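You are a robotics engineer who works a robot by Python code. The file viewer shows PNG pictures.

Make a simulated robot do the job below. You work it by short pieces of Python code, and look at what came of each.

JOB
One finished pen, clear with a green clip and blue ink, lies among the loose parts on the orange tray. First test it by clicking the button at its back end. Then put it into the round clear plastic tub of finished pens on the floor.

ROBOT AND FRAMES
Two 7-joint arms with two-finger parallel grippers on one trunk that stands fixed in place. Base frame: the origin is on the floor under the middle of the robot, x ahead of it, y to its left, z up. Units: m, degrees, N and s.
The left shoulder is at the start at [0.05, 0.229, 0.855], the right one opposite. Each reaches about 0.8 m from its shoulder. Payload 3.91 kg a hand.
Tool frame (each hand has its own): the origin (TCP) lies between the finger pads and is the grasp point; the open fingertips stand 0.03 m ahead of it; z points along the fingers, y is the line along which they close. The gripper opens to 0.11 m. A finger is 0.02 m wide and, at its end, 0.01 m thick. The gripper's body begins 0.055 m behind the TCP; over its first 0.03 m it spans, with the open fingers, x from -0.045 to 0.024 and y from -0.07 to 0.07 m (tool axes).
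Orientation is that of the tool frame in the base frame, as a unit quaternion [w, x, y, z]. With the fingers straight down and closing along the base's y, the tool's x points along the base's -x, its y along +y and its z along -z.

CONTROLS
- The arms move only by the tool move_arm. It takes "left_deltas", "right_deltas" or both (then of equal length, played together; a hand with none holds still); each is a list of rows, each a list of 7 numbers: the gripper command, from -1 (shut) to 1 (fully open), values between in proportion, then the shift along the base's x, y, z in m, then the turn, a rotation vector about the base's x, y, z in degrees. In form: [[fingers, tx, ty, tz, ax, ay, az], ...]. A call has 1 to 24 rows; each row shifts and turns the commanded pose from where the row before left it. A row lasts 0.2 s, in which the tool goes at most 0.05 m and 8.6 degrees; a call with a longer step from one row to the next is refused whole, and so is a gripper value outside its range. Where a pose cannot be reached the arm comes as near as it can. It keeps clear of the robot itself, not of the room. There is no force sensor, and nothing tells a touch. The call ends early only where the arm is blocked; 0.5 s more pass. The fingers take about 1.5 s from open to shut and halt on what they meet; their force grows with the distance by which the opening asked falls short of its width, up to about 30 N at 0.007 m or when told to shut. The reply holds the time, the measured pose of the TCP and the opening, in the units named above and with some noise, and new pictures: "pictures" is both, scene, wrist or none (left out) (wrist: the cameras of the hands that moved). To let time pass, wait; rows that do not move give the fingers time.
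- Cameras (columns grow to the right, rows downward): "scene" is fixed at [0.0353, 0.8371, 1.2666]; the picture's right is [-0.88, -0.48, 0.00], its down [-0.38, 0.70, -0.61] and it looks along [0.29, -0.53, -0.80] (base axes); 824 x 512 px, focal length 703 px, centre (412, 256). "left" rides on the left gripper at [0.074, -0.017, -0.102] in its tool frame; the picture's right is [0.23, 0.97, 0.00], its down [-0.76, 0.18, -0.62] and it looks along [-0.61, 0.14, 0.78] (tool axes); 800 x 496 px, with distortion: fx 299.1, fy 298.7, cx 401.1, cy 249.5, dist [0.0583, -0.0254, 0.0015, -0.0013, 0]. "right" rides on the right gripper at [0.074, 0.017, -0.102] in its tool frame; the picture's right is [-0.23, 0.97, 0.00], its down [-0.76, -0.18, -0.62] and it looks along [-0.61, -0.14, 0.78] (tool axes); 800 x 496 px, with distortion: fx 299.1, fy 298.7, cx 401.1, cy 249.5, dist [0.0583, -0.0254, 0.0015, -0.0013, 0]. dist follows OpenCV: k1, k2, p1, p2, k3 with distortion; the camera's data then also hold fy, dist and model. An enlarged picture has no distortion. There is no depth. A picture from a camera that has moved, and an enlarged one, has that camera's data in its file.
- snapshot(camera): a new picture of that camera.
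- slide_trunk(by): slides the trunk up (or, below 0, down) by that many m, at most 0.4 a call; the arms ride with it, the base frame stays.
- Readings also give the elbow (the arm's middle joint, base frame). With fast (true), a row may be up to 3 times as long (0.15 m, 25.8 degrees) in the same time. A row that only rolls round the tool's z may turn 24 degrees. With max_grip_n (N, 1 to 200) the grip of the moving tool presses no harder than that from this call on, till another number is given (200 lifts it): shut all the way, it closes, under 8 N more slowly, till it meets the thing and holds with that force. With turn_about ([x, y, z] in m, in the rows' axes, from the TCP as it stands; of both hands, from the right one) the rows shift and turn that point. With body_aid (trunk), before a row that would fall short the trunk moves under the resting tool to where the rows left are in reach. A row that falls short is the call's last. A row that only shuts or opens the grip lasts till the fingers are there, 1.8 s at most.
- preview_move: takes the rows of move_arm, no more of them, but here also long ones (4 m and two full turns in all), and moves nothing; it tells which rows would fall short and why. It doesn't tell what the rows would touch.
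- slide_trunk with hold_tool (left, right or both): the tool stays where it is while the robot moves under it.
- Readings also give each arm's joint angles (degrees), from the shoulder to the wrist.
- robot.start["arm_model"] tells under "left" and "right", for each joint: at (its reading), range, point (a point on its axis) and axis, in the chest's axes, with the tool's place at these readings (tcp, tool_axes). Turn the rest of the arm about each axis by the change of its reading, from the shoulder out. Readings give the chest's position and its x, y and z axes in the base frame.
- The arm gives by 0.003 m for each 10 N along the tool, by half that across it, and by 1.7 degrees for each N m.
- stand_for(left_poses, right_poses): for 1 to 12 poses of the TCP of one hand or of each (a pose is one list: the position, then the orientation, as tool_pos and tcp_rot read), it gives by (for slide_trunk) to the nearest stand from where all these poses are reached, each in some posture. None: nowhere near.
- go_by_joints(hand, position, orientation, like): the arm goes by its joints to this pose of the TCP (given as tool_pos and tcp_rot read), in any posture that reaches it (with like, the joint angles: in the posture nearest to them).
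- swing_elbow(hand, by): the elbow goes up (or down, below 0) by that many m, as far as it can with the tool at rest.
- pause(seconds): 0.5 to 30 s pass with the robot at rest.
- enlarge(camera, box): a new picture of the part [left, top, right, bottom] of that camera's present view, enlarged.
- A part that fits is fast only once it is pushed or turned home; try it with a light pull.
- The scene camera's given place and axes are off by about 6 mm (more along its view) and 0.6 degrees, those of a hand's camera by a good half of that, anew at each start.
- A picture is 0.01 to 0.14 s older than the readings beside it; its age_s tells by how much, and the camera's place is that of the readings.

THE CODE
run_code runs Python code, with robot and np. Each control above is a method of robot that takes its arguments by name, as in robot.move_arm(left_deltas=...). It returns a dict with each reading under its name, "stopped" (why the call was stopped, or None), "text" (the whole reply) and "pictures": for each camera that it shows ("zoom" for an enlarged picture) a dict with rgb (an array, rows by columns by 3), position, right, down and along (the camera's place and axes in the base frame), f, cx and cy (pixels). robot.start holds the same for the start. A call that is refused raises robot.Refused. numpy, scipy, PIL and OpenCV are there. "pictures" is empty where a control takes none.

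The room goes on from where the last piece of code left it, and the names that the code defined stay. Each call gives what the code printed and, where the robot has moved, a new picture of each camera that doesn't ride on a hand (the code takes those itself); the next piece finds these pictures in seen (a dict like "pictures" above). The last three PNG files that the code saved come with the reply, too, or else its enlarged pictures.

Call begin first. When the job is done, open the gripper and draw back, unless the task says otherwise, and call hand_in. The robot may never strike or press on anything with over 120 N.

Request:
begin()

```text
The code runs in /workdir/runs/start0.
time: 0.0
left_tool_pos: [0.25, 0.3837, 0.5124]
left_tcp_rot: [0.0, 0.0, 1.0, 0.0]
left_opening: 0.1099
left_joint angles: [-33.9, 54.3, 17.4, 129.7, 54.2, -93.2, 22.7]
left_elbow: [-0.0335, 0.4838, 0.6986]
right_tool_pos: [0.4801, 0.0068, 0.5703]
right_tcp_rot: [-0.001, 0.0, 1.0, 0.001]
right_opening: 0.1098
right_joint angles: [71.0, 9.6, -80.7, 77.9, -109.5, 91.7, -113.6]
right_elbow: [0.3409, -0.2633, 0.7577]
trunk travel left (down, up): [-0.075, 0.428]
chest position: [-0.0009, -0.0002, 0.856]
chest axes: [[1.0, 0.0004, 0.0], [-0.0004, 1.0, 0.0], [0.0, 0.0, 1.0]]
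at 0 s; pictures: scene
```

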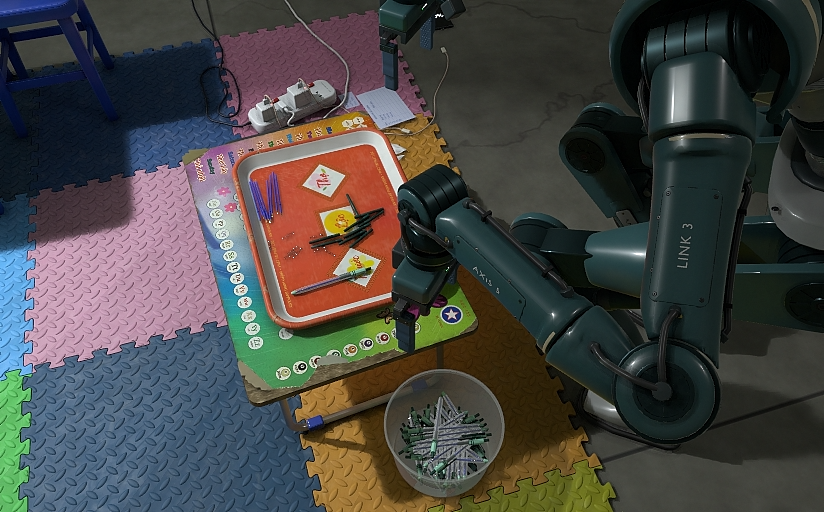

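```python
print(robot.start.keys())
print(robot.start['text'])
print(robot.start['arm_model'])
from PIL import Image
def save(p,name):
    Image.fromarray(p['rgb']).save(name)
r=robot.enlarge(camera='scene',box=[270,230,400,320])
save(r['pictures']['zoom'],'z1.png')
print({k:v for k,v in r['pictures']['zoom'].items() if k!='rgb'})
r=robot.snapshot(camera='left'); save(r['pictures']['left'],'l.png'); print({k:v for k,v in r['pictures']['left'].items() if k!='rgb'})
r=robot.snapshot(camera='right'); save(r['pictures']['right'],'r.png'); print({k:v for k,v in r['pictures']['right'].items() if k!='rgb'})
```

```text
dict_keys(['stopped', 'text', 'time', 'left_tool_pos', 'left_tcp_rot', 'left_opening', 'left_joint angles', 'left_elbow', 'right_tool_pos', 'right_tcp_rot', 'right_opening', 'right_joint angles', 'right_elbow', 'trunk travel left (down, up)', 'chest position', 'chest axes', 'pictures', 'arm_model'])
time: 0.0
left_tool_pos: [0.25, 0.3837, 0.5124]
left_tcp_rot: [0.0, 0.0, 1.0, 0.0]
left_opening: 0.1099
left_joint angles: [-33.9, 54.3, 17.4, 129.7, 54.2, -93.2, 22.7]
left_elbow: [-0.0335, 0.4838, 0.6986]
right_tool_pos: [0.4801, 0.0068, 0.5703]
right_tcp_rot: [-0.001, 0.0, 1.0, 0.001]
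right_opening: 0.1098
right_joint angles: [71.0, 9.6, -80.7, 77.9, -109.5, 91.7, -113.6]
right_elbow: [0.3409, -0.2633, 0.7577]
trunk travel left (down, up): [-0.075, 0.428]
chest position: [-0.0009, -0.0002, 0.856]
chest axes: [[1.0, 0.0004, 0.0], [-0.0004, 1.0, 0.0], [0.0, 0.0, 1.0]]
{'left': {'at': [-33.92, 54.32, 17.36, 129.74, 54.16, -93.15, 22.71], 'range': [[-66.0, 170.0], [-23.0, 147.0], [-147.0, 147.0], [2.0, 144.0], [-164.0, 164.0], [-115.0, 115.0], [-172.0, 172.0]], 'point': [[0.05, 0.1646, 0.0], [0.05, 0.229, 0.0], [0.0197, 0.3045, -0.045], [-0.0323, 0.4843, -0.1567], [0.0629, 0.462, -0.1631], [0.2508, 0.3833, -0.152], [0.2508, 0.3834, -0.207]], 'axis': [[0.0, -1.0, 0.0], [0.8299, 0.0, -0.558], [0.3254, -0.8123, 0.484], [-0.185, -0.5567, -0.8098], [-0.9211, 0.3855, -0.0546], [-0.3861, -0.9225, -0.0006], [0.0001, -0.0007, 1.0]], 'slides': [False, False, False, False, False, False, False], 'tcp': [0.2508, 0.3835, -0.342], 'tool_axes': [[-1.0, 0.0001, 0.0001], [0.0001, 1.0, 0.0007], [-0.0001, 0.0007, -1.0]]}, 'right': {'at': [71.02, 9.62, -80.69, 77.85, -109.54, 91.7, -113.6], 'range': [[-66.0, 170.0], [-23.0, 147.0], [-147.0, 147.0], [2.0, 144.0], [-164.0, 164.0], [-115.0, 115.0], [-172.0, 172.0]], 'point': [[0.05, -0.1646, 0.0], [0.05, -0.229, 0.0], [0.1367, -0.2445, -0.0298], [0.3432, -0.2613, -0.0974], [0.399, -0.1808, -0.1012], [0.4806, 0.0061, -0.0952], [0.4806, 0.0061, -0.1502]], 'axis': [[0.0, -1.0, 0.0], [-0.3252, 0.0, -0.9457], [0.9324, -0.1671, -0.3206], [0.2953, -0.1594, 0.942], [0.4, 0.916, 0.0296], [-0.9164, 0.4002, 0.0001], [-0.0001, -0.0001, -1.0]], 'slides': [False, False, False, False, False, False, False], 'tcp': [0.4805, 0.0061, -0.2852], 'tool_axes': [[-1.0, -0.0001, 0.0001], [-0.0001, 1.0, -0.0001], [-0.0001, -0.0001, -1.0]]}}
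{'position': array([0.0353, 0.8371, 1.2666]), 'right': array([-0.8765, -0.4814,  0.    ]), 'down': array([-0.3828,  0.697 , -0.6064]), 'along': array([ 0.2919, -0.5315, -0.7952]), 'f': 4001.3, 'cx': 850.0, 'cy': 147.9, 'age_s': 0.028}
{'position': array([0.1776, 0.366 , 0.6137]), 'right': array([-2.273e-01,  9.738e-01, -5.000e-04]), 'down': array([0.7611, 0.178 , 0.6237]), 'along': array([ 0.6074,  0.1415, -0.7817]), 'f': 299.1, 'cx': 401.1, 'cy': 249.5, 'fy': 298.7, 'dist': array([ 0.0583, -0.0254,  0.0015, -0.0013,  0.    ]), 'model': 'radial', 'age_s': 0.043}
{'position': array([0.4069, 0.0252, 0.6731]), 'right': array([2.260e-01, 9.742e-01, 3.000e-04]), 'down': array([ 0.7618, -0.177 ,  0.6232]), 'along': array([ 0.6072, -0.1406, -0.782 ]), 'f': 299.1, 'cx': 401.1, 'cy': 249.5, 'fy': 298.7, 'dist': array([ 0.0583, -0.0254,  0.0015, -0.0013,  0.    ]), 'model': 'radial', 'age_s': 0.035}
at 0 s; pictures: z1.png, l.png, r.png
```

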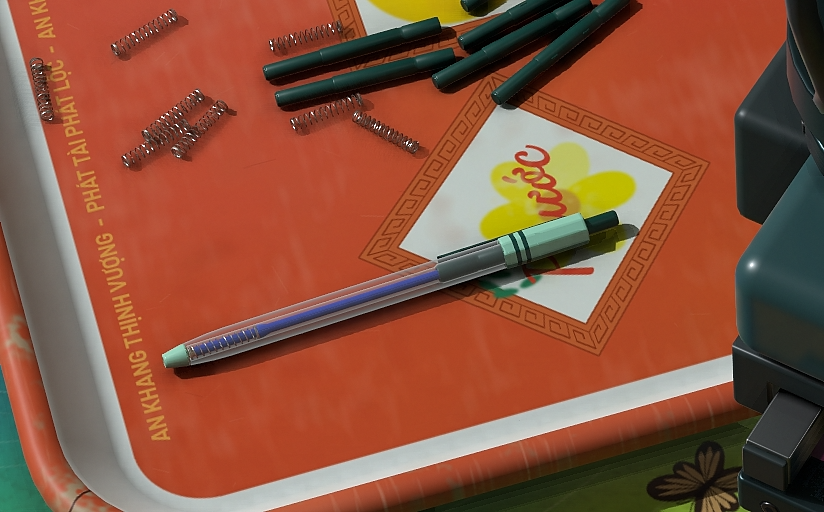

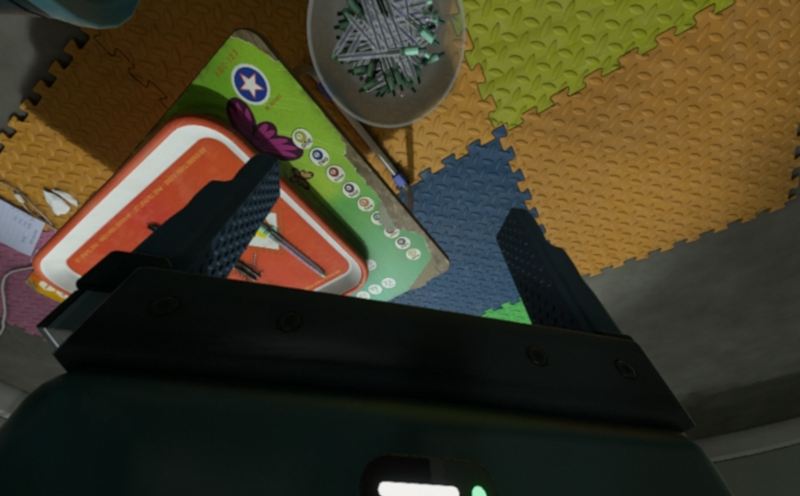

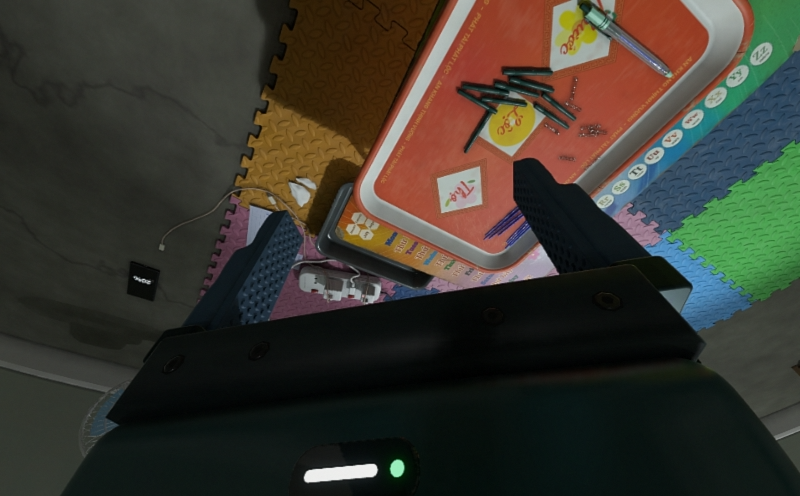

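```python
import cv2
from scipy.spatial.transform import Rotation as Rot
np.set_printoptions(precision=4,suppress=True,linewidth=160)
def ray(p,u,v):
    if 'dist' in p and p['dist'] is not None:
        K=np.array([[p['f'],0,p['cx']],[0,p.get('fy',p['f']),p['cy']],[0,0,1]])
        x,y=cv2.undistortPoints(np.array([[[u,v]]],float),K,np.array(p['dist'],float))[0,0]
    else:
        x=(u-p['cx'])/p['f']; y=(v-p['cy'])/p['f']
    d=np.array(p['along'])+x*np.array(p['right'])+y*np.array(p['down'])
    return np.array(p['position']),d/np.linalg.norm(d)
def tri(*rays):
    A=np.zeros((3,3));b=np.zeros(3)
    for o,d in rays:
        M=np.eye(3)-np.outer(d,d);A+=M;b+=M@o
    x=np.linalg.solve(A,b)
    return x,[float(np.linalg.norm((np.eye(3)-np.outer(d,d))@(x-o))) for o,d in rays]
def onz(p,u,v,z):
    o,d=ray(p,u,v); return o+d*(z-o[2])/d[2]
def proj(p,X):
    X=np.array(X)-p['position']
    c=np.array([X@p['right'],X@p['down'],X@p['along']])
    if 'dist' in p and p['dist'] is not None:
        K=np.array([[p['f'],0,p['cx']],[0,p.get('fy',p['f']),p['cy']],[0,0,1]])
        return cv2.projectPoints(c[None],np.zeros(3),np.zeros(3),K,np.array(p['dist'],float))[0][0,0]
    return np.array([p['cx']+p['f']*c[0]/c[2],p['cy']+p['f']*c[1]/c[2]])
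def zoom(cam,box,name):
    p=robot.enlarge(camera=cam,box=[int(round(b)) for b in box])['pictures']['zoom']; save(p,name); return p
def snap(cam,name):
    p=robot.snapshot(camera=cam)['pictures'][cam]; save(p,name); return p
zs=zoom('scene',[270,230,400,320],'zs.png')
zr=zoom('right',[550,0,700,93],'zr.png')
zl=zoom('left',[220,200,360,287],'zl.png')
```

```text
at 0 s; pictures: zs.png, zr.png, zl.png
```

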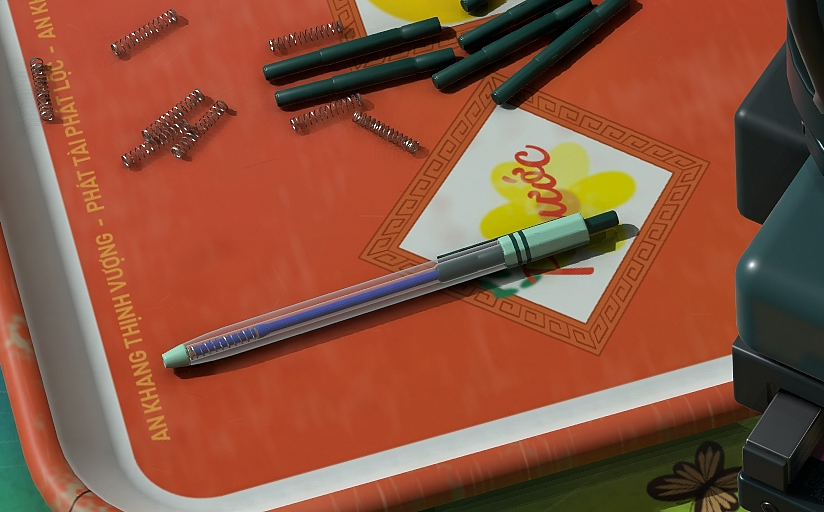

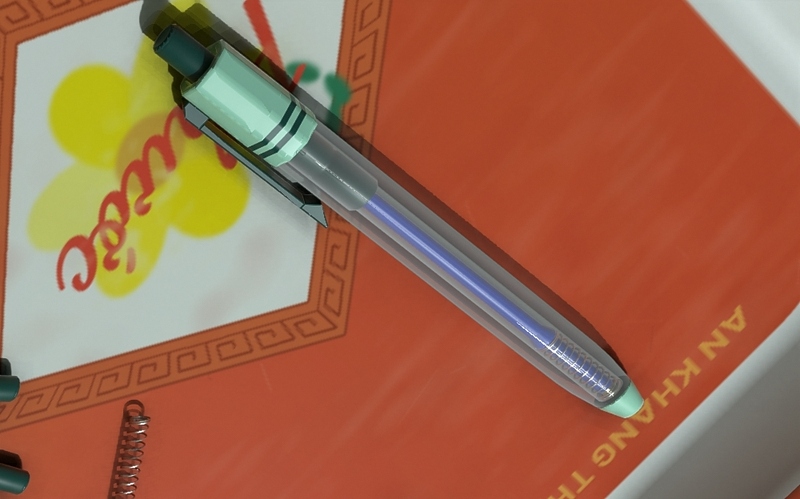

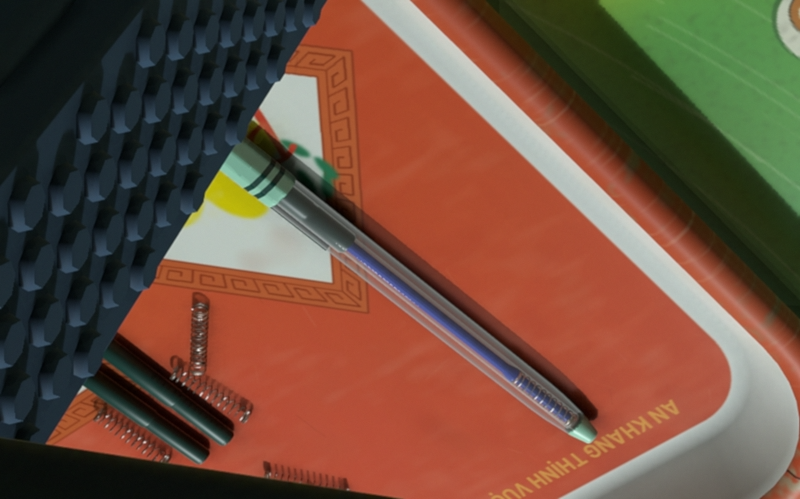

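```python
tip=tri(ray(zs,164,361),ray(zr,641,410),ray(zl,594,439));print('tip',tip)
print(tri(ray(zr,641,410),ray(zl,594,439)))
btn=tri(ray(zs,617,217),ray(zr,163,37));print('btn',btn)
g1=tri(ray(zs,503,253),ray(zr,298,147),ray(zl,283,191));print('green front',g1)
g2=tri(ray(zs,437,271),ray(zr,367,198),ray(zl,346,246));print('grey front',g2)
print('len',np.linalg.norm(tip[0]-btn[0]))
# white square corner
print('corner',tri(ray(zs,398,246),ray(zr,307,302),ray(zl,333,283)))
print('corner2',tri(ray(zs,500,108),ray(zr,0,382)))
print('corner3',tri(ray(zs,673,171),ray(zr,17,44)))
s=snap('scene','s.png')
zt=zoom('scene',[340,360,560,505],'zt.png')
zlt=zoom('left',[280,0,500,136],'zlt.png')
```

```text
tip (array([0.549 , 0.3276, 0.2497]), [0.005706381103003704, 0.0034319573105409252, 0.0064569804560490225])
(array([0.5428, 0.3237, 0.2558]), [0.002686224542259362, 0.0026862245422592896])
btn (array([0.4552, 0.2161, 0.2496]), [0.004488688265038641, 0.004488688265038581])
green front (array([0.4784, 0.2422, 0.2499]), [0.006740827217745801, 0.0028020022666195195, 0.006954885546385113])
grey front (array([0.4921, 0.2582, 0.2505]), [0.007196015402505544, 0.003353544850690045, 0.006754470419502948])
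len 0.14565652529606343
corner (array([0.511 , 0.2526, 0.2443]), [0.007001148873178595, 0.0033803609628973203, 0.006546283549755251])
corner2 (array([0.5147, 0.1913, 0.24  ]), [0.004698306071190296, 0.004698306071190362])
corner3 (array([0.4504, 0.1889, 0.2451]), [0.004889152128866217, 0.004889152128866214])
at 0 s; pictures: s.png, zt.png, zlt.png
```

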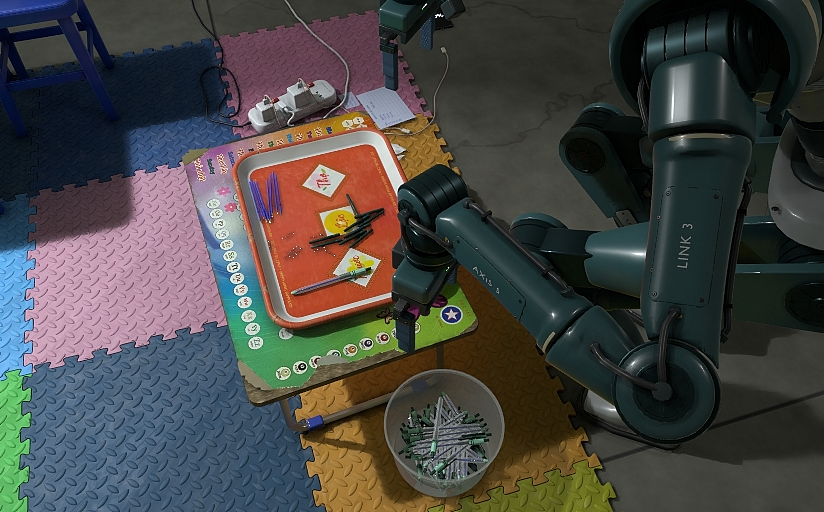

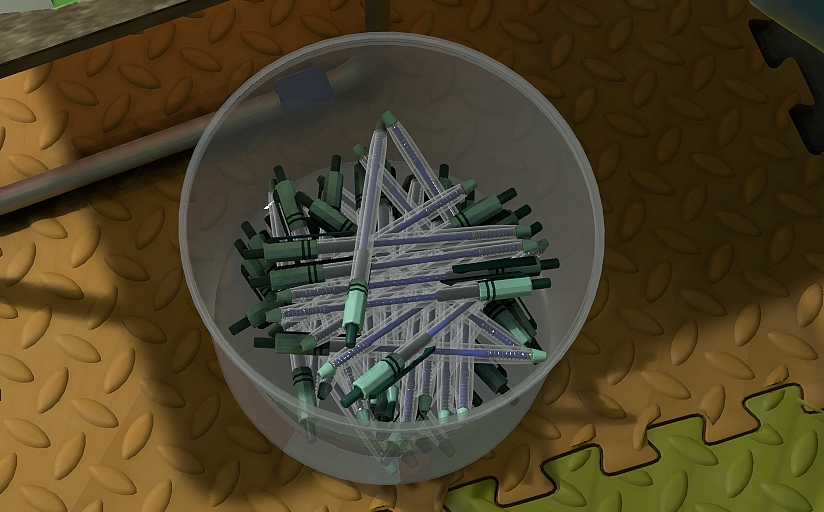

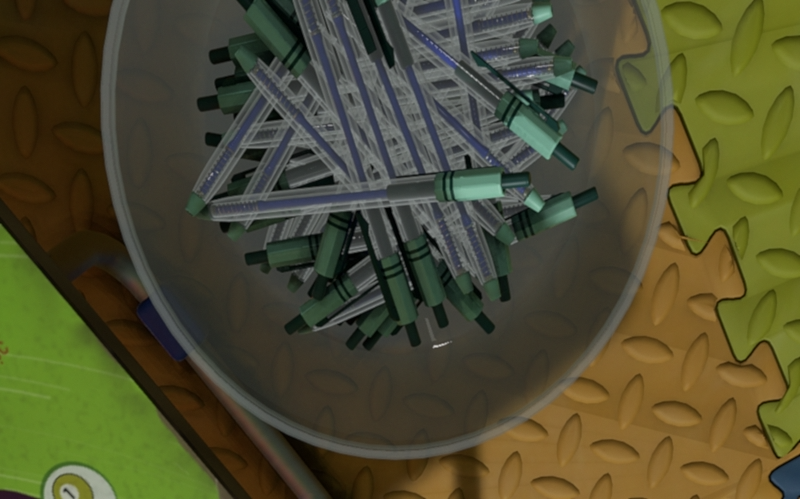

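```python
ST=dict(robot.start)
def upd(r):
    for k,v in r.items():
        if k not in('pictures',): ST[k]=v
    return r
def q2R(q): return Rot.from_quat([q[1],q[2],q[3],q[0]])
def R2q(R): x,y,z,w=R.as_quat(); return [float(w),float(x),float(y),float(z)]
def pose(h): return np.array(ST[h+'_tool_pos']),q2R(ST[h+'_tcp_rot'])
def Rxz(x,z):
    z=np.array(z,float);z/=np.linalg.norm(z);x=np.array(x,float);x-=z*(x@z);x/=np.linalg.norm(x)
    return Rot.from_matrix(np.column_stack([x,np.cross(z,x),z]))
GR={'left':1.0,'right':1.0}
def rows_to(h,p,R=None,g=None,step=0.03,astep=6,start=None):
    p0,R0=start if start is not None else pose(h)
    if R is None: R=R0
    if g is None: g=GR[h]
    dp=np.array(p)-p0; rv=(R*R0.inv()).as_rotvec(degrees=True)
    n=int(max(1,np.ceil(np.linalg.norm(dp)/step),np.ceil(np.linalg.norm(rv)/astep)))
    return [[float(g)]+[float(a) for a in dp/n]+[float(a) for a in rv/n] for _ in range(n)]
def status(h):
    p,R=pose(h); print(h,'t',ST['time'],'pos',p,'x',R.as_matrix()[:,0],'z',R.as_matrix()[:,2],'open',ST[h+'_opening'],'j',ST[h+'_joint angles'],'stopped',ST['stopped'])
def play(h,rows,**kw):
    for i in range(0,len(rows),24):
        r=upd(robot.move_arm(**{h+'_deltas':rows[i:i+24]},pictures='none',**kw))
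        if r['stopped']: print(r['text']); break
    GR[h]=rows[-1][0]
    status(h); return r
def go(h,p,R=None,g=None,step=0.03,astep=6,**kw):
    return play(h,rows_to(h,p,R,g,step,astep),**kw)
def prev(h,p,R=None,**kw):
    r=robot.preview_move(**{h+'_deltas':rows_to(h,p,R,None,0.05,8.5)[:24]}); print(r['text']); return r
r=upd(robot.slide_trunk(by=-0.07)); print(r['text'])
d=np.array([0.638,0.770,0]);d/=np.linalg.norm(d)
RL=Rxz(-d,[0,0,-1])
prev('left',[0.497,0.267,0.40],RL)
```

```text
time: 1.4
left_tool_pos: [0.2505, 0.3828, 0.4442]
left_tcp_rot: [0.0, 0.0, 1.0, 0.001]
left_opening: 0.1099
left_joint angles: [-34.0, 54.5, 17.4, 129.8, 54.3, -93.1, 22.8]
left_elbow: [-0.0323, 0.4849, 0.627]
right_tool_pos: [0.4808, 0.0051, 0.5]
right_tcp_rot: [-0.001, 0.0, 1.0, 0.001]
right_opening: 0.1098
right_joint angles: [71.1, 9.7, -80.7, 77.9, -109.4, 91.7, -113.6]
right_elbow: [0.3418, -0.2633, 0.6872]
trunk travel left (down, up): [-0.005, 0.498]
chest position: [-0.0002, 0.0008, 0.784]
chest axes: [[1.0, 0.0, 0.0], [0.0, 1.0, 0.0], [0.0, 0.0, 1.0]]
every row is in reach
at 1 s; pictures: scene
```

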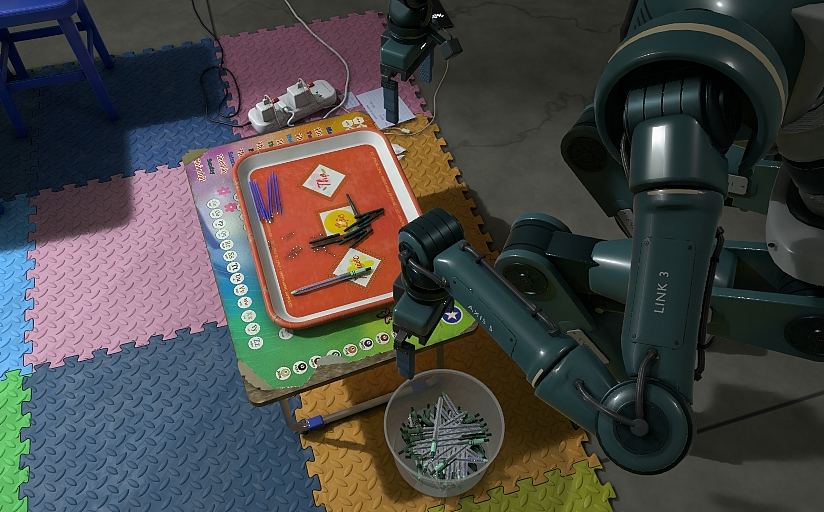

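```python
lt2=snap('left','lt2.png')
go('left',[0.497,0.267,0.40],RL)
l1=snap('left','l1.png')
print(proj(l1,tip[0]),proj(l1,btn[0]))
```

```text
left t 4.1 pos [0.4963 0.2677 0.3979] x [-0.6421 -0.7667  0.001 ] z [-0.0027  0.001  -1.    ] open 0.1099 j [29.6, 22.7, -21.5, 81.2, 30.3, -102.3, 66.5] stopped None
[379.5853 212.3888] [419.9103  28.257 ]
at 4 s; pictures: scene, lt2.png, l1.png
```

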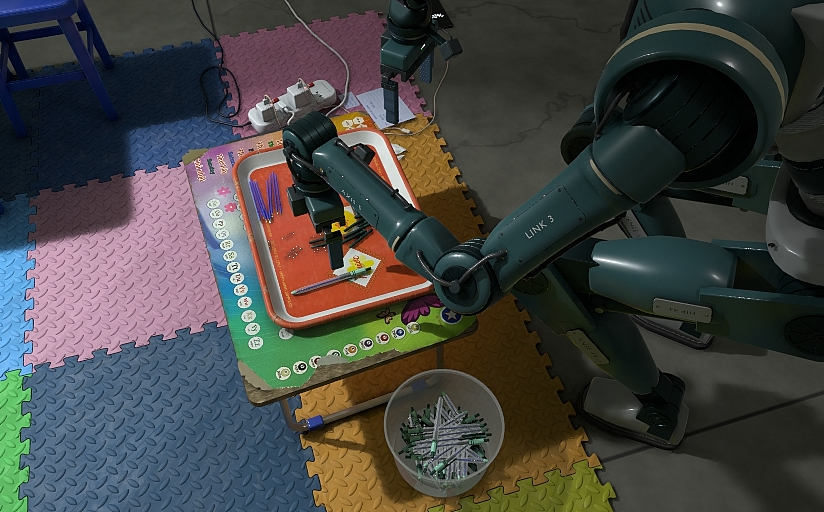

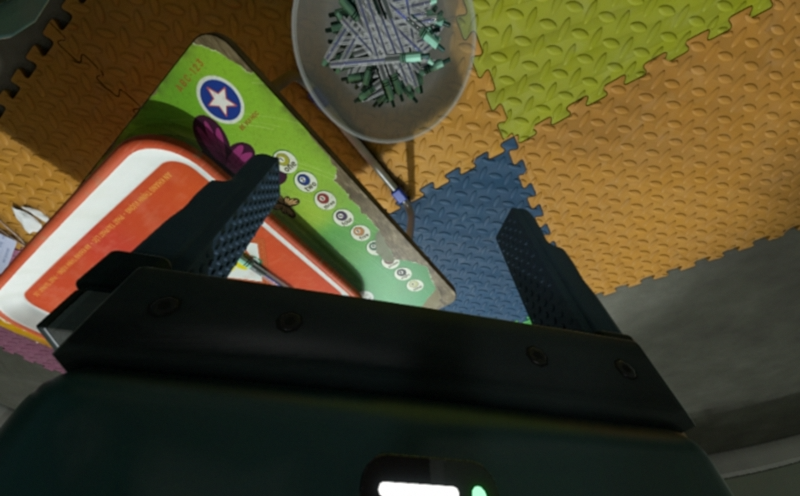

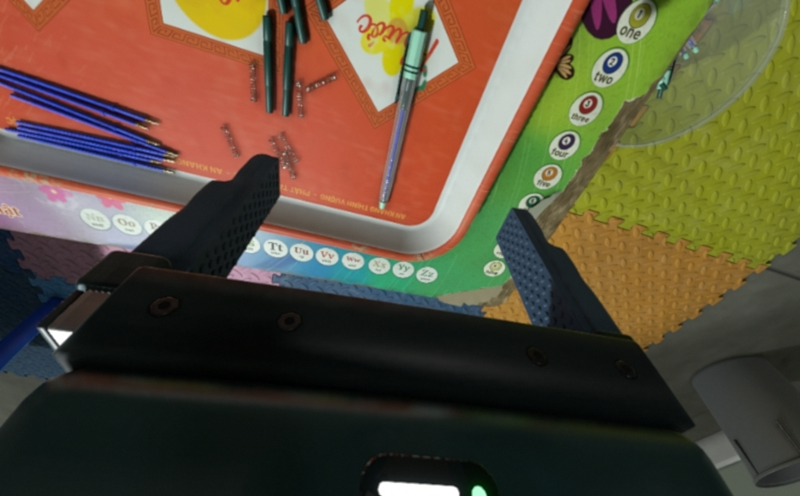

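```python
n=np.cross([0,0,1],d)
za=zoom('left',[240,0,590,217],'za.png')
go('left',np.array([0.497,0.267,0.39])-0.05*d+0.05*n,RL)
lb=snap('left','lb.png')
go('left',np.array([0.497,0.267,0.39])-0.05*d-0.05*n,RL)
lc=snap('left','lc.png')
```

```text
left t 5.1 pos [0.4272 0.2596 0.3914] x [-0.6352 -0.7724 -0.0036] z [ 0.0036  0.0017 -1.    ] open 0.1099 j [16.6, 25.9, -19.1, 98.6, 30.3, -104.9, 72.2] stopped None
left t 6.4 pos [0.5034 0.1986 0.3913] x [-0.6338 -0.7735 -0.    ] z [ 0.  0. -1.] open 0.1099 j [31.7, 14.6, -25.7, 78.2, 25.4, -101.9, 72.1] stopped None
at 6 s; pictures: scene, za.png, lb.png, lc.png
```

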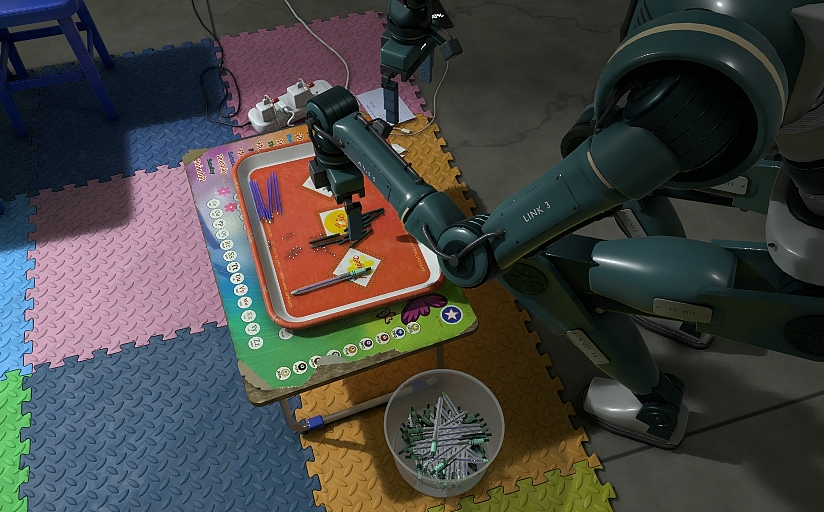

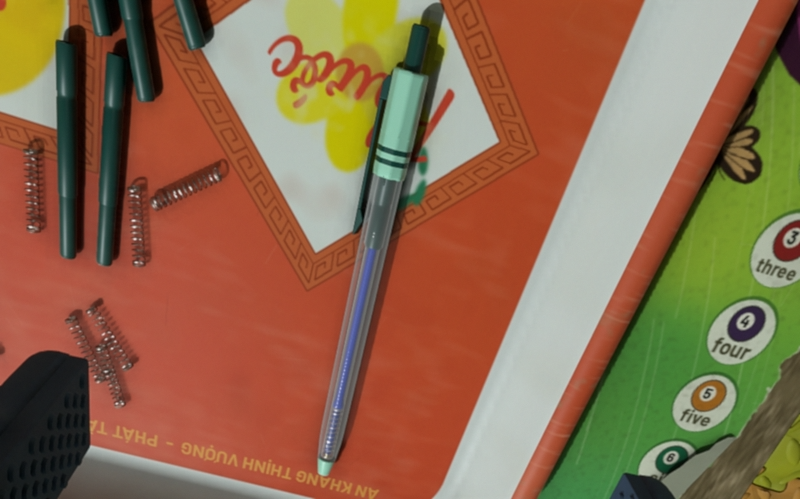

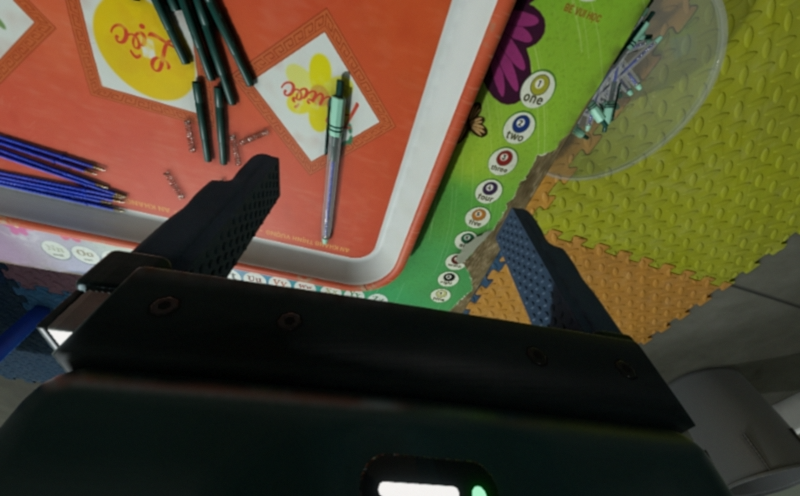

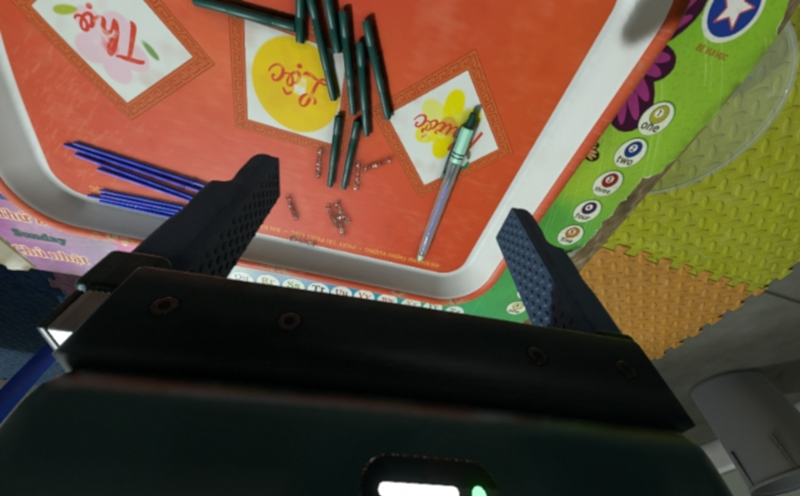

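```python
zc=zoom('left',[300,50,650,267],'zc.png')
def crop(p,box,name,s=4):
    im=Image.fromarray(p['rgb']).crop(box); im=im.resize((im.width*s,im.height*s),Image.BICUBIC); im.save(name)
    q=dict(p); q['f']=p['f']*s; q['fy']=p.get('fy',p['f'])*s; q['cx']=(p['cx']-box[0]+0.5)*s-0.5; q['cy']=(p['cy']-box[1]+0.5)*s-0.5; q['rgb']=np.array(im); return q
cb=crop(lb,(230,20,430,260),'cb.png',4)
print({k:v for k,v in zc.items() if k!='rgb'})
```

```text
{'position': array([0.47  , 0.1304, 0.4928]), 'right': array([-0.8968,  0.4424,  0.0014]), 'down': array([0.3463, 0.7   , 0.6246]), 'along': array([ 0.2753,  0.5606, -0.781 ]), 'f': 697.0, 'cx': 233.7, 'cy': 457.7, 'age_s': 0.031}
at 6 s; pictures: zc.png, cb.png
```

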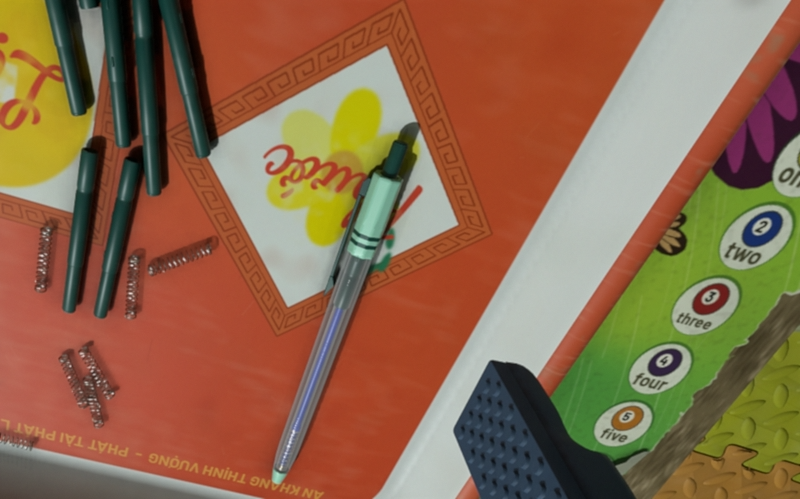

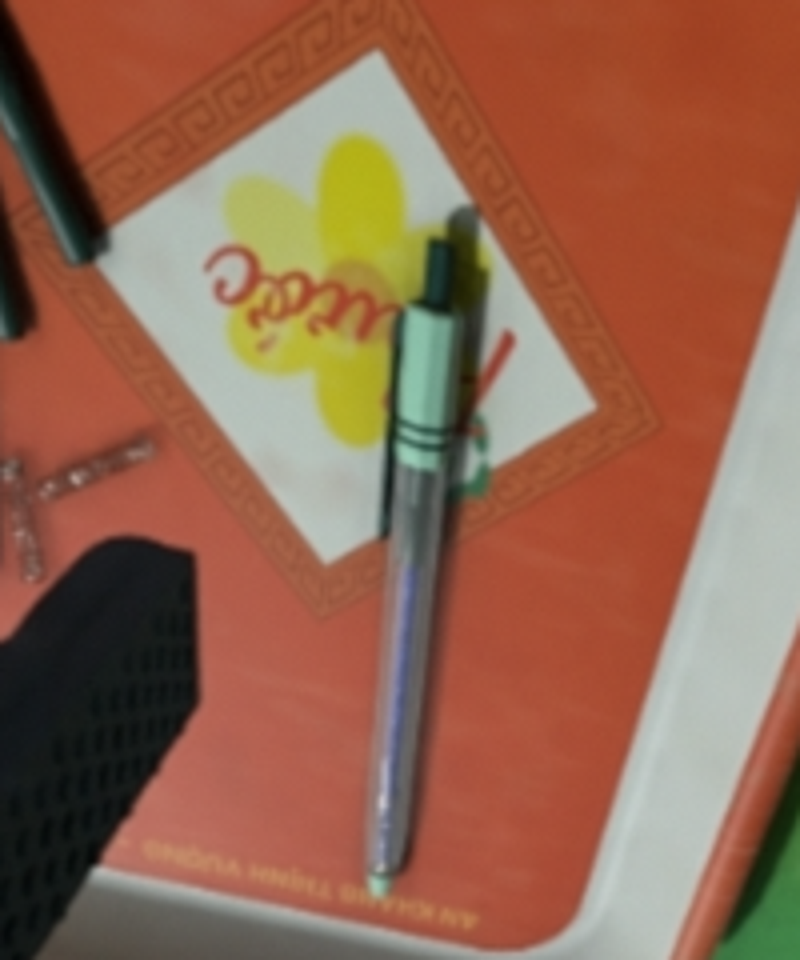

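```python
print('c near',tri(ray(za,316,253),ray(zc,287,308),ray(cb,327,566)))
print('c right',tri(ray(za,499,142),ray(zc,459,224),ray(cb,597,407)))
print('c top',tri(ray(zc,386,44),ray(cb,378,47)))
T=tri(ray(za,323,474),ray(zc,276,484),ray(cb,378,895));print('tip',T)
B=tri(ray(za,421,26),ray(zc,400,142),ray(cb,440,240));print('btn',B)
print('green front',tri(ray(za,388,175),ray(zc,362,252),ray(cb,419,462)))
print('grey',tri(ray(za,372,249),ray(zc,341,308),ray(cb,412,565)))
print('clip tip',tri(ray(za,355,232),ray(zc,328,290),ray(cb,383,537)))
print(np.linalg.norm(T[0]-B[0]),(T[0]-B[0])/np.linalg.norm(T[0]-B[0]))
```

```text
c near (array([0.5051, 0.2483, 0.2498]), [0.00019759784681513807, 6.158364925539625e-05, 0.00014831604013325304])
c right (array([0.4386, 0.2452, 0.2507]), [0.0005245372403534899, 0.0005900497723086232, 9.727661335115634e-05])
c top (array([0.4436, 0.1815, 0.2505]), [0.0003202147333616825, 0.00032021473336168684])
tip (array([0.5424, 0.3209, 0.2572]), [0.0003633806756791982, 0.00046554775373589246, 0.00030425614232262936])
btn (array([0.449 , 0.2086, 0.255 ]), [0.0003487900939104046, 0.0003715354486676816, 0.0001366568195947847])
green front (array([0.4727, 0.2371, 0.2575]), [0.00045596124858335085, 0.0008425336492041557, 0.0005371413148367437])
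grey (array([0.4867, 0.2542, 0.2559]), [0.0005023002445159801, 0.0003958387442986237, 0.00012107949120500645])
clip tip (array([0.4893, 0.2474, 0.253 ]), [0.0008393181835947707, 0.0011815376580827915, 0.00037119051740648607])
0.14611965106808175 [0.6395 0.7686 0.0149]
at 6 s; pictures: none, as the robot has not moved
```

```python
def toolframe(p,h):
    P,R=pose(h); q=dict(p); Ri=R.inv()
    q['position']=Ri.apply(np.array(p['position'])-P)
    for k in('right','down','along'): q[k]=Ri.apply(p[k])
    return q
f1=toolframe(zoom('left',[200,130,340,217],'f1.png'),'left')
f2=toolframe(zoom('left',[450,180,590,267],'f2.png'),'left')
print(f1['position'],f1['along'])
for y,f in((-0.055,f1),(0.055,f2)):
    for x in(-0.007,0.007): print(y,x,proj(f,[x,y,0.03]))
```

```text
[ 0.0739 -0.0174 -0.1015] [-0.6081  0.1423  0.781 ]
-0.055 -0.007 [492.1224 363.872 ]
-0.055 0.007 [491.676  211.0097]
0.055 -0.007 [276.9841 315.5002]
0.055 0.007 [342.9187 191.786 ]
at 6 s; pictures: f1.png, f2.png
```

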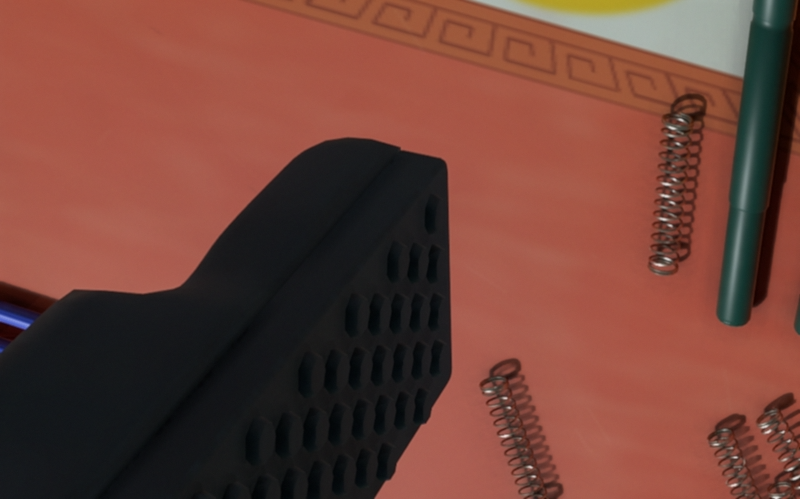

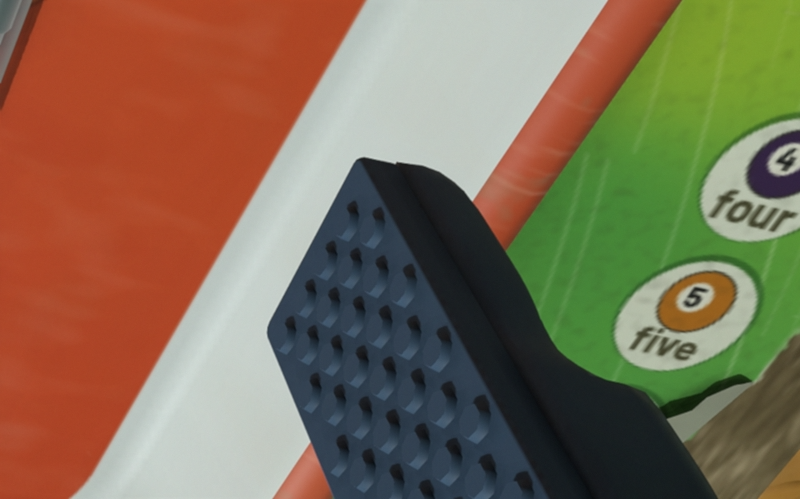

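```python
from scipy.optimize import least_squares
def res(a,half=None):
    x0,y0,z0,w,h=a
    if half: h=half
    return np.r_[proj(f1,[x0+w,y0-h,z0])-[447,158],proj(f1,[x0-w,y0-h,z0])-[451,374],proj(f2,[x0+w,y0+h,z0])-[359,156],proj(f2,[x0-w,y0+h,z0])-[266,332]]
for half in(0.055,0.056,0.057):
    s=least_squares(res,[0,0,0.03,0.01,0.056],args=(half,));print(half,s.x,s.fun)
```

```text
0.055 [ 0.003  -0.0023  0.0263  0.0095  0.056 ] [-0.2105 -0.1404  0.0439  1.1138  0.0095  0.1865  0.1959 -1.2714]
0.056 [ 0.0017 -0.002   0.0286  0.0097  0.056 ] [-0.2103 -0.1404  0.0441  1.1138  0.0094  0.1864  0.1957 -1.2714]
0.057 [ 0.0004 -0.0017  0.031   0.0099  0.056 ] [-0.2103 -0.1404  0.0441  1.1138  0.0094  0.1864  0.1957 -1.2714]
at 6 s; pictures: none, as the robot has not moved
```

```python
d=(T[0]-B[0]);d[2]=0;d/=np.linalg.norm(d);n=np.cross([0,0,1],d)
RL=Rxz(-d,[0,0,-1])
G=B[0]+0.074*d+0.002*n
go('left',[G[0],G[1],0.34],RL,g=-0.45)
go('left',[G[0],G[1],0.303],RL,step=0.015)
l2=snap('left','l2.png')
z2=zoom('left',[290,20,540,300],'z2.png')
z2s=zoom('scene',[270,230,400,320],'z2s.png')
```

```text
left t 7.4 pos [0.4948 0.2653 0.3372] x [-0.6421 -0.7666  0.0045] z [-0.0028 -0.0035 -1.    ] open 0.041 j [27.2, 20.3, -22.5, 72.7, 27.6, -92.5, 64.0] stopped None
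left t 8.4 pos [0.4934 0.2663 0.3025] x [-0.6407 -0.7678 -0.0036] z [ 0.0036  0.0017 -1.    ] open 0.0303 j [26.8, 18.9, -23.3, 66.7, 26.3, -86.5, 62.6] stopped None
at 8 s; pictures: scene, l2.png, z2.png, z2s.png
```

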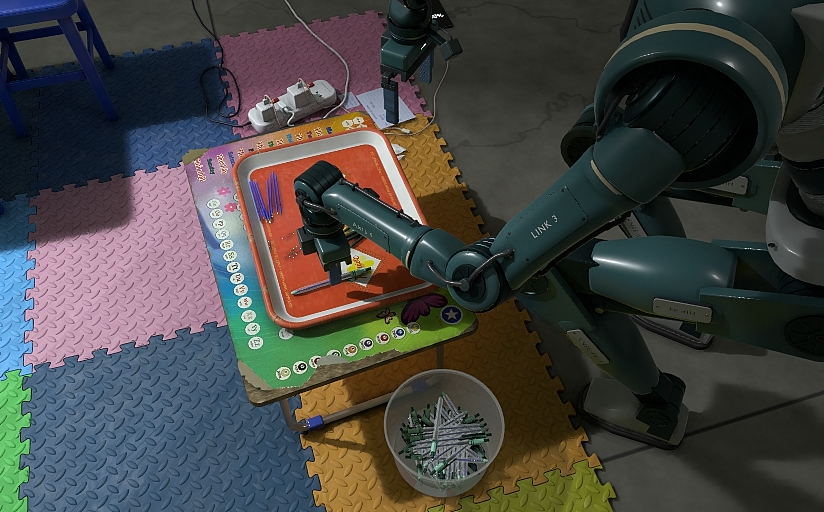

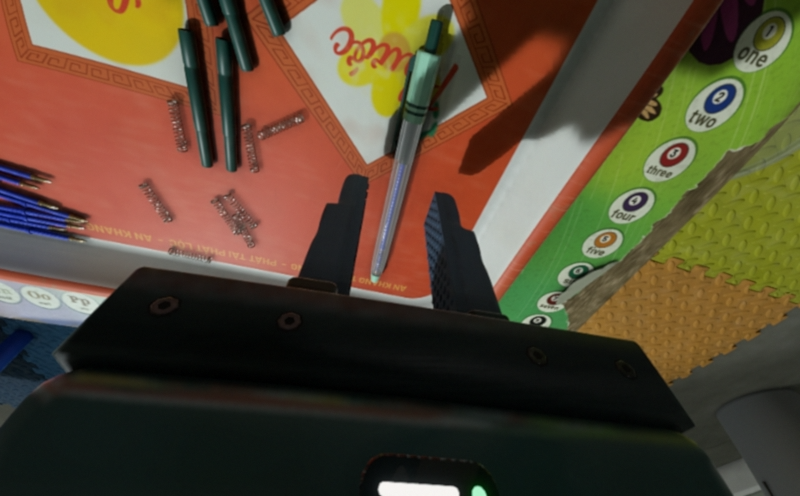

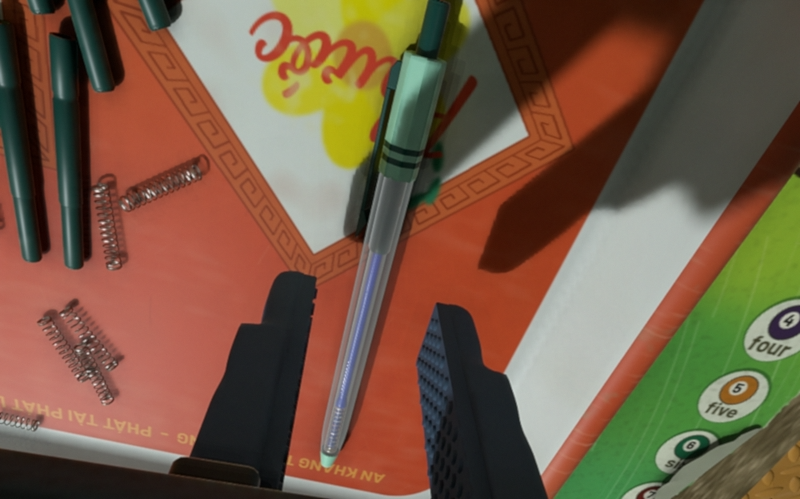

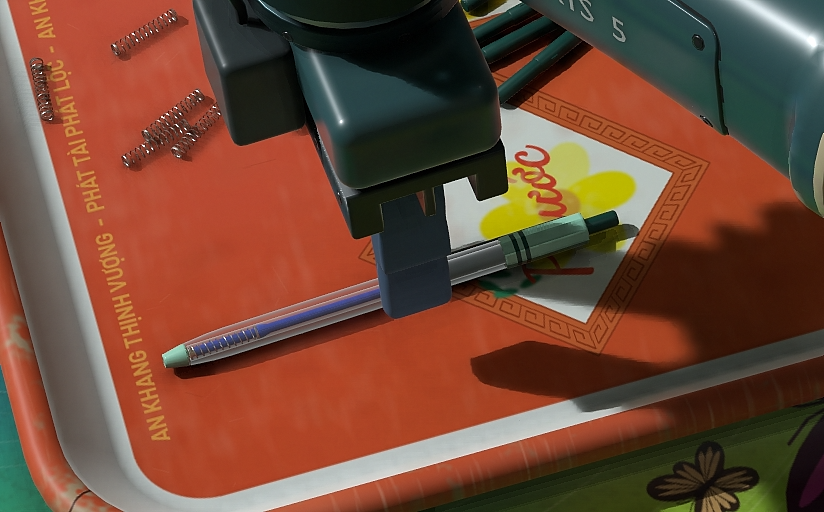

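```python
print('c near',tri(ray(za,316,253),ray(zc,287,308),ray(cb,327,566),ray(z2,314,254)))
print('c right',tri(ray(za,499,142),ray(zc,459,224),ray(cb,597,407),ray(z2,529,135)))
P,R=pose('left')
for u,v in((400,176),(378,250),(327,467)):
    X=onz(z2,u,v,0.2562);print(X,R.inv().apply(X-P))
go('left',[G[0],G[1],0.2865],RL,step=0.008)
z3=zoom('left',[290,20,540,300],'z3.png')
z3s=zoom('scene',[290,240,390,310],'z3s.png')
```

```text
c near (array([0.5053, 0.2482, 0.25  ]), [0.0001841958271835629, 0.00013448069682467438, 0.0003032462111757914, 0.00047377565050569397])
c right (array([0.4388, 0.2455, 0.2499]), [0.00021682933851751858, 0.0008865249426534004, 0.0001201531439370079, 0.0006724190493359134])
[0.4731 0.238  0.2562] [ 0.0349 -0.0024  0.0462]
[0.4871 0.2534 0.2562] [ 0.0141 -0.0034  0.0463]
[0.543  0.3217 0.2562] [-0.0741 -0.0025  0.0466]
left t 9.4 pos [0.4972 0.2667 0.2881] x [-0.6421 -0.7667  0.0018] z [-0.0018 -0.0008 -1.    ] open 0.0303 j [27.8, 17.7, -23.5, 61.9, 26.1, -83.6, 61.3] stopped None
at 9 s; pictures: scene, z3.png, z3s.png
```

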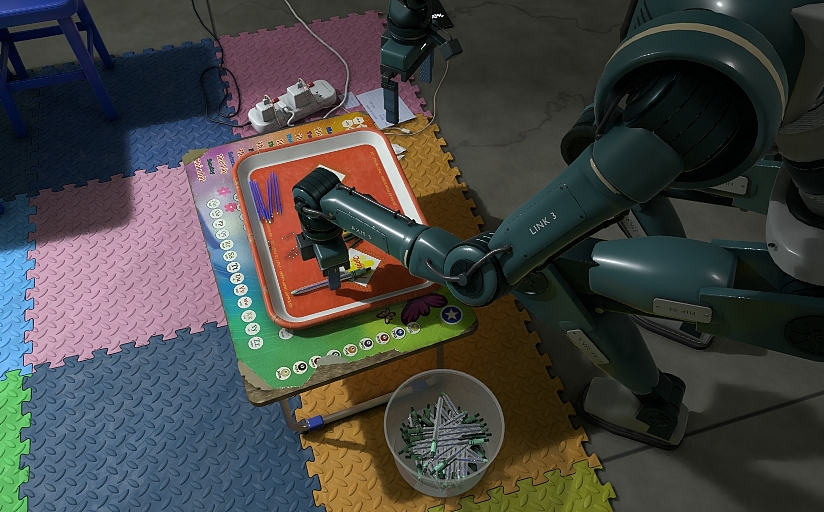

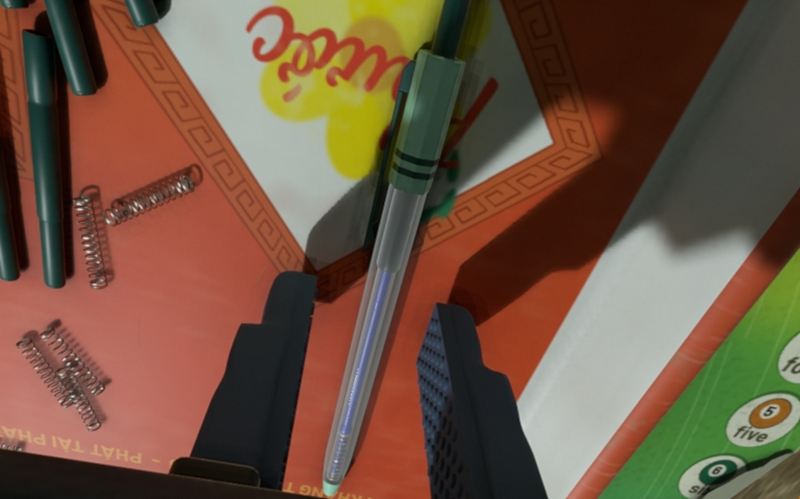

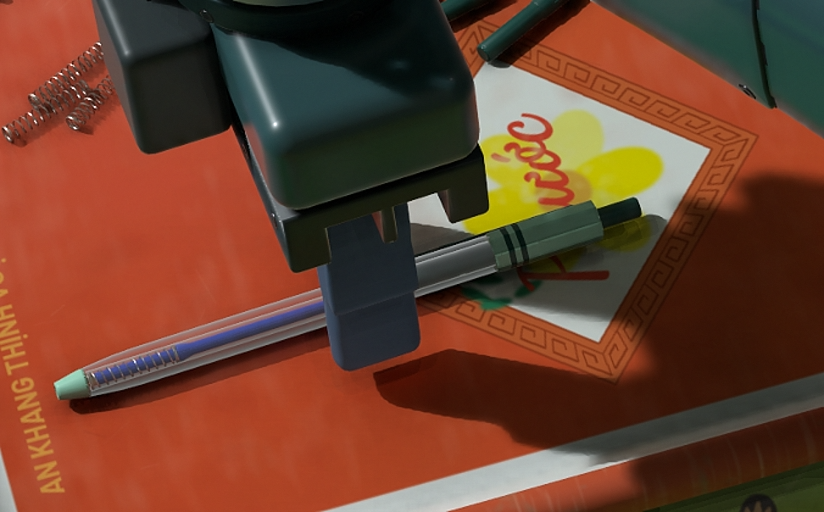

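```python
def avg(k=8):
    rs=[robot.snapshot(camera='scene') for _ in range(k)]
    if 'left_tool_pos' not in rs[0]: print('no readings',rs[0].keys()); return
    for h in('left','right'):
        ps=np.array([r[h+'_tool_pos'] for r in rs]); Rm=Rot.concatenate([q2R(r[h+'_tcp_rot']) for r in rs]).mean()
        ST[h+'_tool_pos']=ps.mean(0); ST[h+'_tcp_rot']=R2q(Rm)
        print(h,ps.mean(0),ps.std(0))
avg()
P,R=pose('left')
for u,v in((410,186),(387,272),(330,494)):
    X=onz(z3,u,v,0.2562);print(X,R.inv().apply(X-P))
```

```text
no readings dict_keys(['stopped', 'text', 'taken', 'pictures'])
[0.4732 0.2382 0.2562] [0.0372 0.0001 0.032 ]
[0.4875 0.2552 0.2562] [0.0149 0.     0.0319]
[0.5428 0.3221 0.2562] [-0.0718  0.0006  0.0318]
at 9 s; pictures: none, as the robot has not moved
```

```python
def avg(k=5):
    rs=[upd(robot.pause(seconds=0.5)) for _ in range(k)]
    for h in('left','right'):
        ps=np.array([r[h+'_tool_pos'] for r in rs]); Rm=Rot.concatenate([q2R(r[h+'_tcp_rot']) for r in rs]).mean()
        ST[h+'_tool_pos']=ps.mean(0); ST[h+'_tcp_rot']=R2q(Rm)
        print(h,ps.mean(0),ps.std(0))
avg()
go('left',[G[0],G[1],0.2815],RL,step=0.003)
avg()
z4=zoom('left',[290,20,540,300],'z4.png')
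z4s=zoom('scene',[290,240,390,310],'z4s.png')
```

```text
left [0.4972 0.2667 0.2884] [0.     0.0001 0.    ]
right [0.4797 0.007  0.4997] [0. 0. 0.]
left t 12.8 pos [0.4935 0.2663 0.2825] x [-0.6407 -0.7678  0.0045] z [-0.0028 -0.0035 -1.    ] open 0.0303 j [27.4, 17.6, -23.6, 61.2, 25.9, -82.5, 61.1] stopped None
left [0.4934 0.2663 0.2826] [0. 0. 0.]
right [0.4797 0.007  0.4997] [0. 0. 0.]
at 15 s; pictures: scene, z4.png, z4s.png
```

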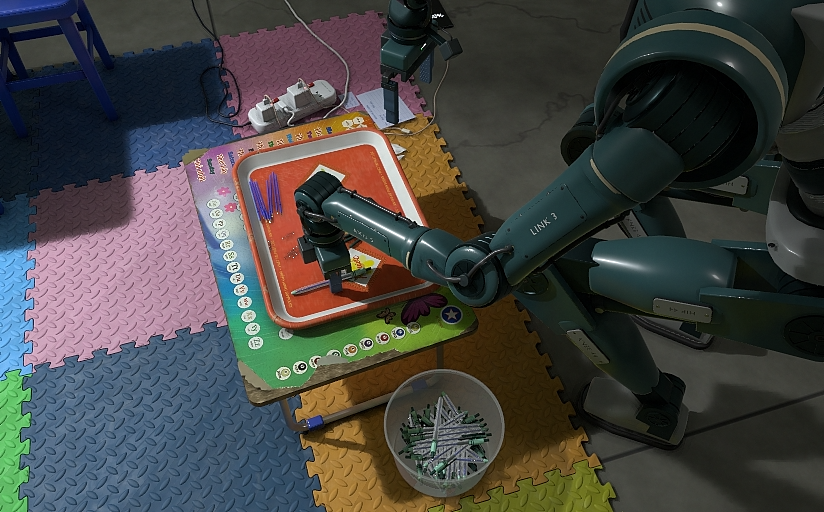

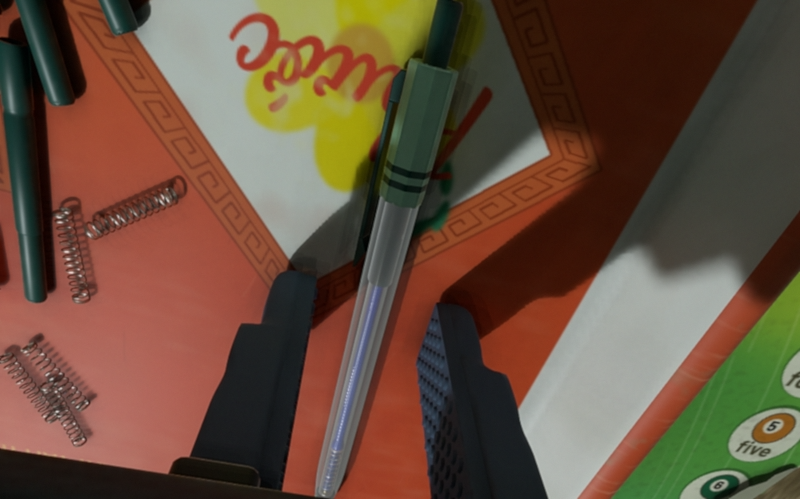

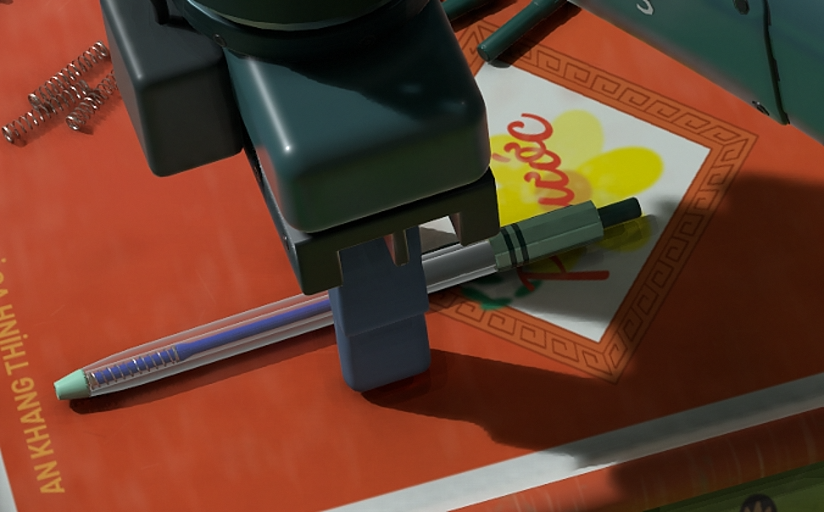

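```python
play('left',[[-0.45,0,0,-0.0012,0,0,0]])
play('left',[[-0.6,0,0,0,0,0,0],[-0.72,0,0,0,0,0,0],[-1,0,0,0,0,0,0],[-1,0,0,0,0,0,0]])
z5=zoom('left',[290,20,540,300],'z5.png')
z5s=zoom('scene',[290,240,390,310],'z5s.png')
```

```text
left t 15.7 pos [0.4942 0.2667 0.2793] x [-0.6386 -0.7695  0.0053] z [-0.0019 -0.0053 -1.    ] open 0.0303 j [27.4, 17.5, -23.6, 61.0, 25.9, -82.3, 61.0] stopped None
left t 17.3 pos [0.4941 0.2669 0.2788] x [-0.6352 -0.7724 -0.0036] z [ 0.0036  0.0017 -1.    ] open 0.0083 j [27.2, 17.5, -23.6, 61.3, 25.5, -82.1, 61.7] stopped None
at 17 s; pictures: scene, z5.png, z5s.png
```

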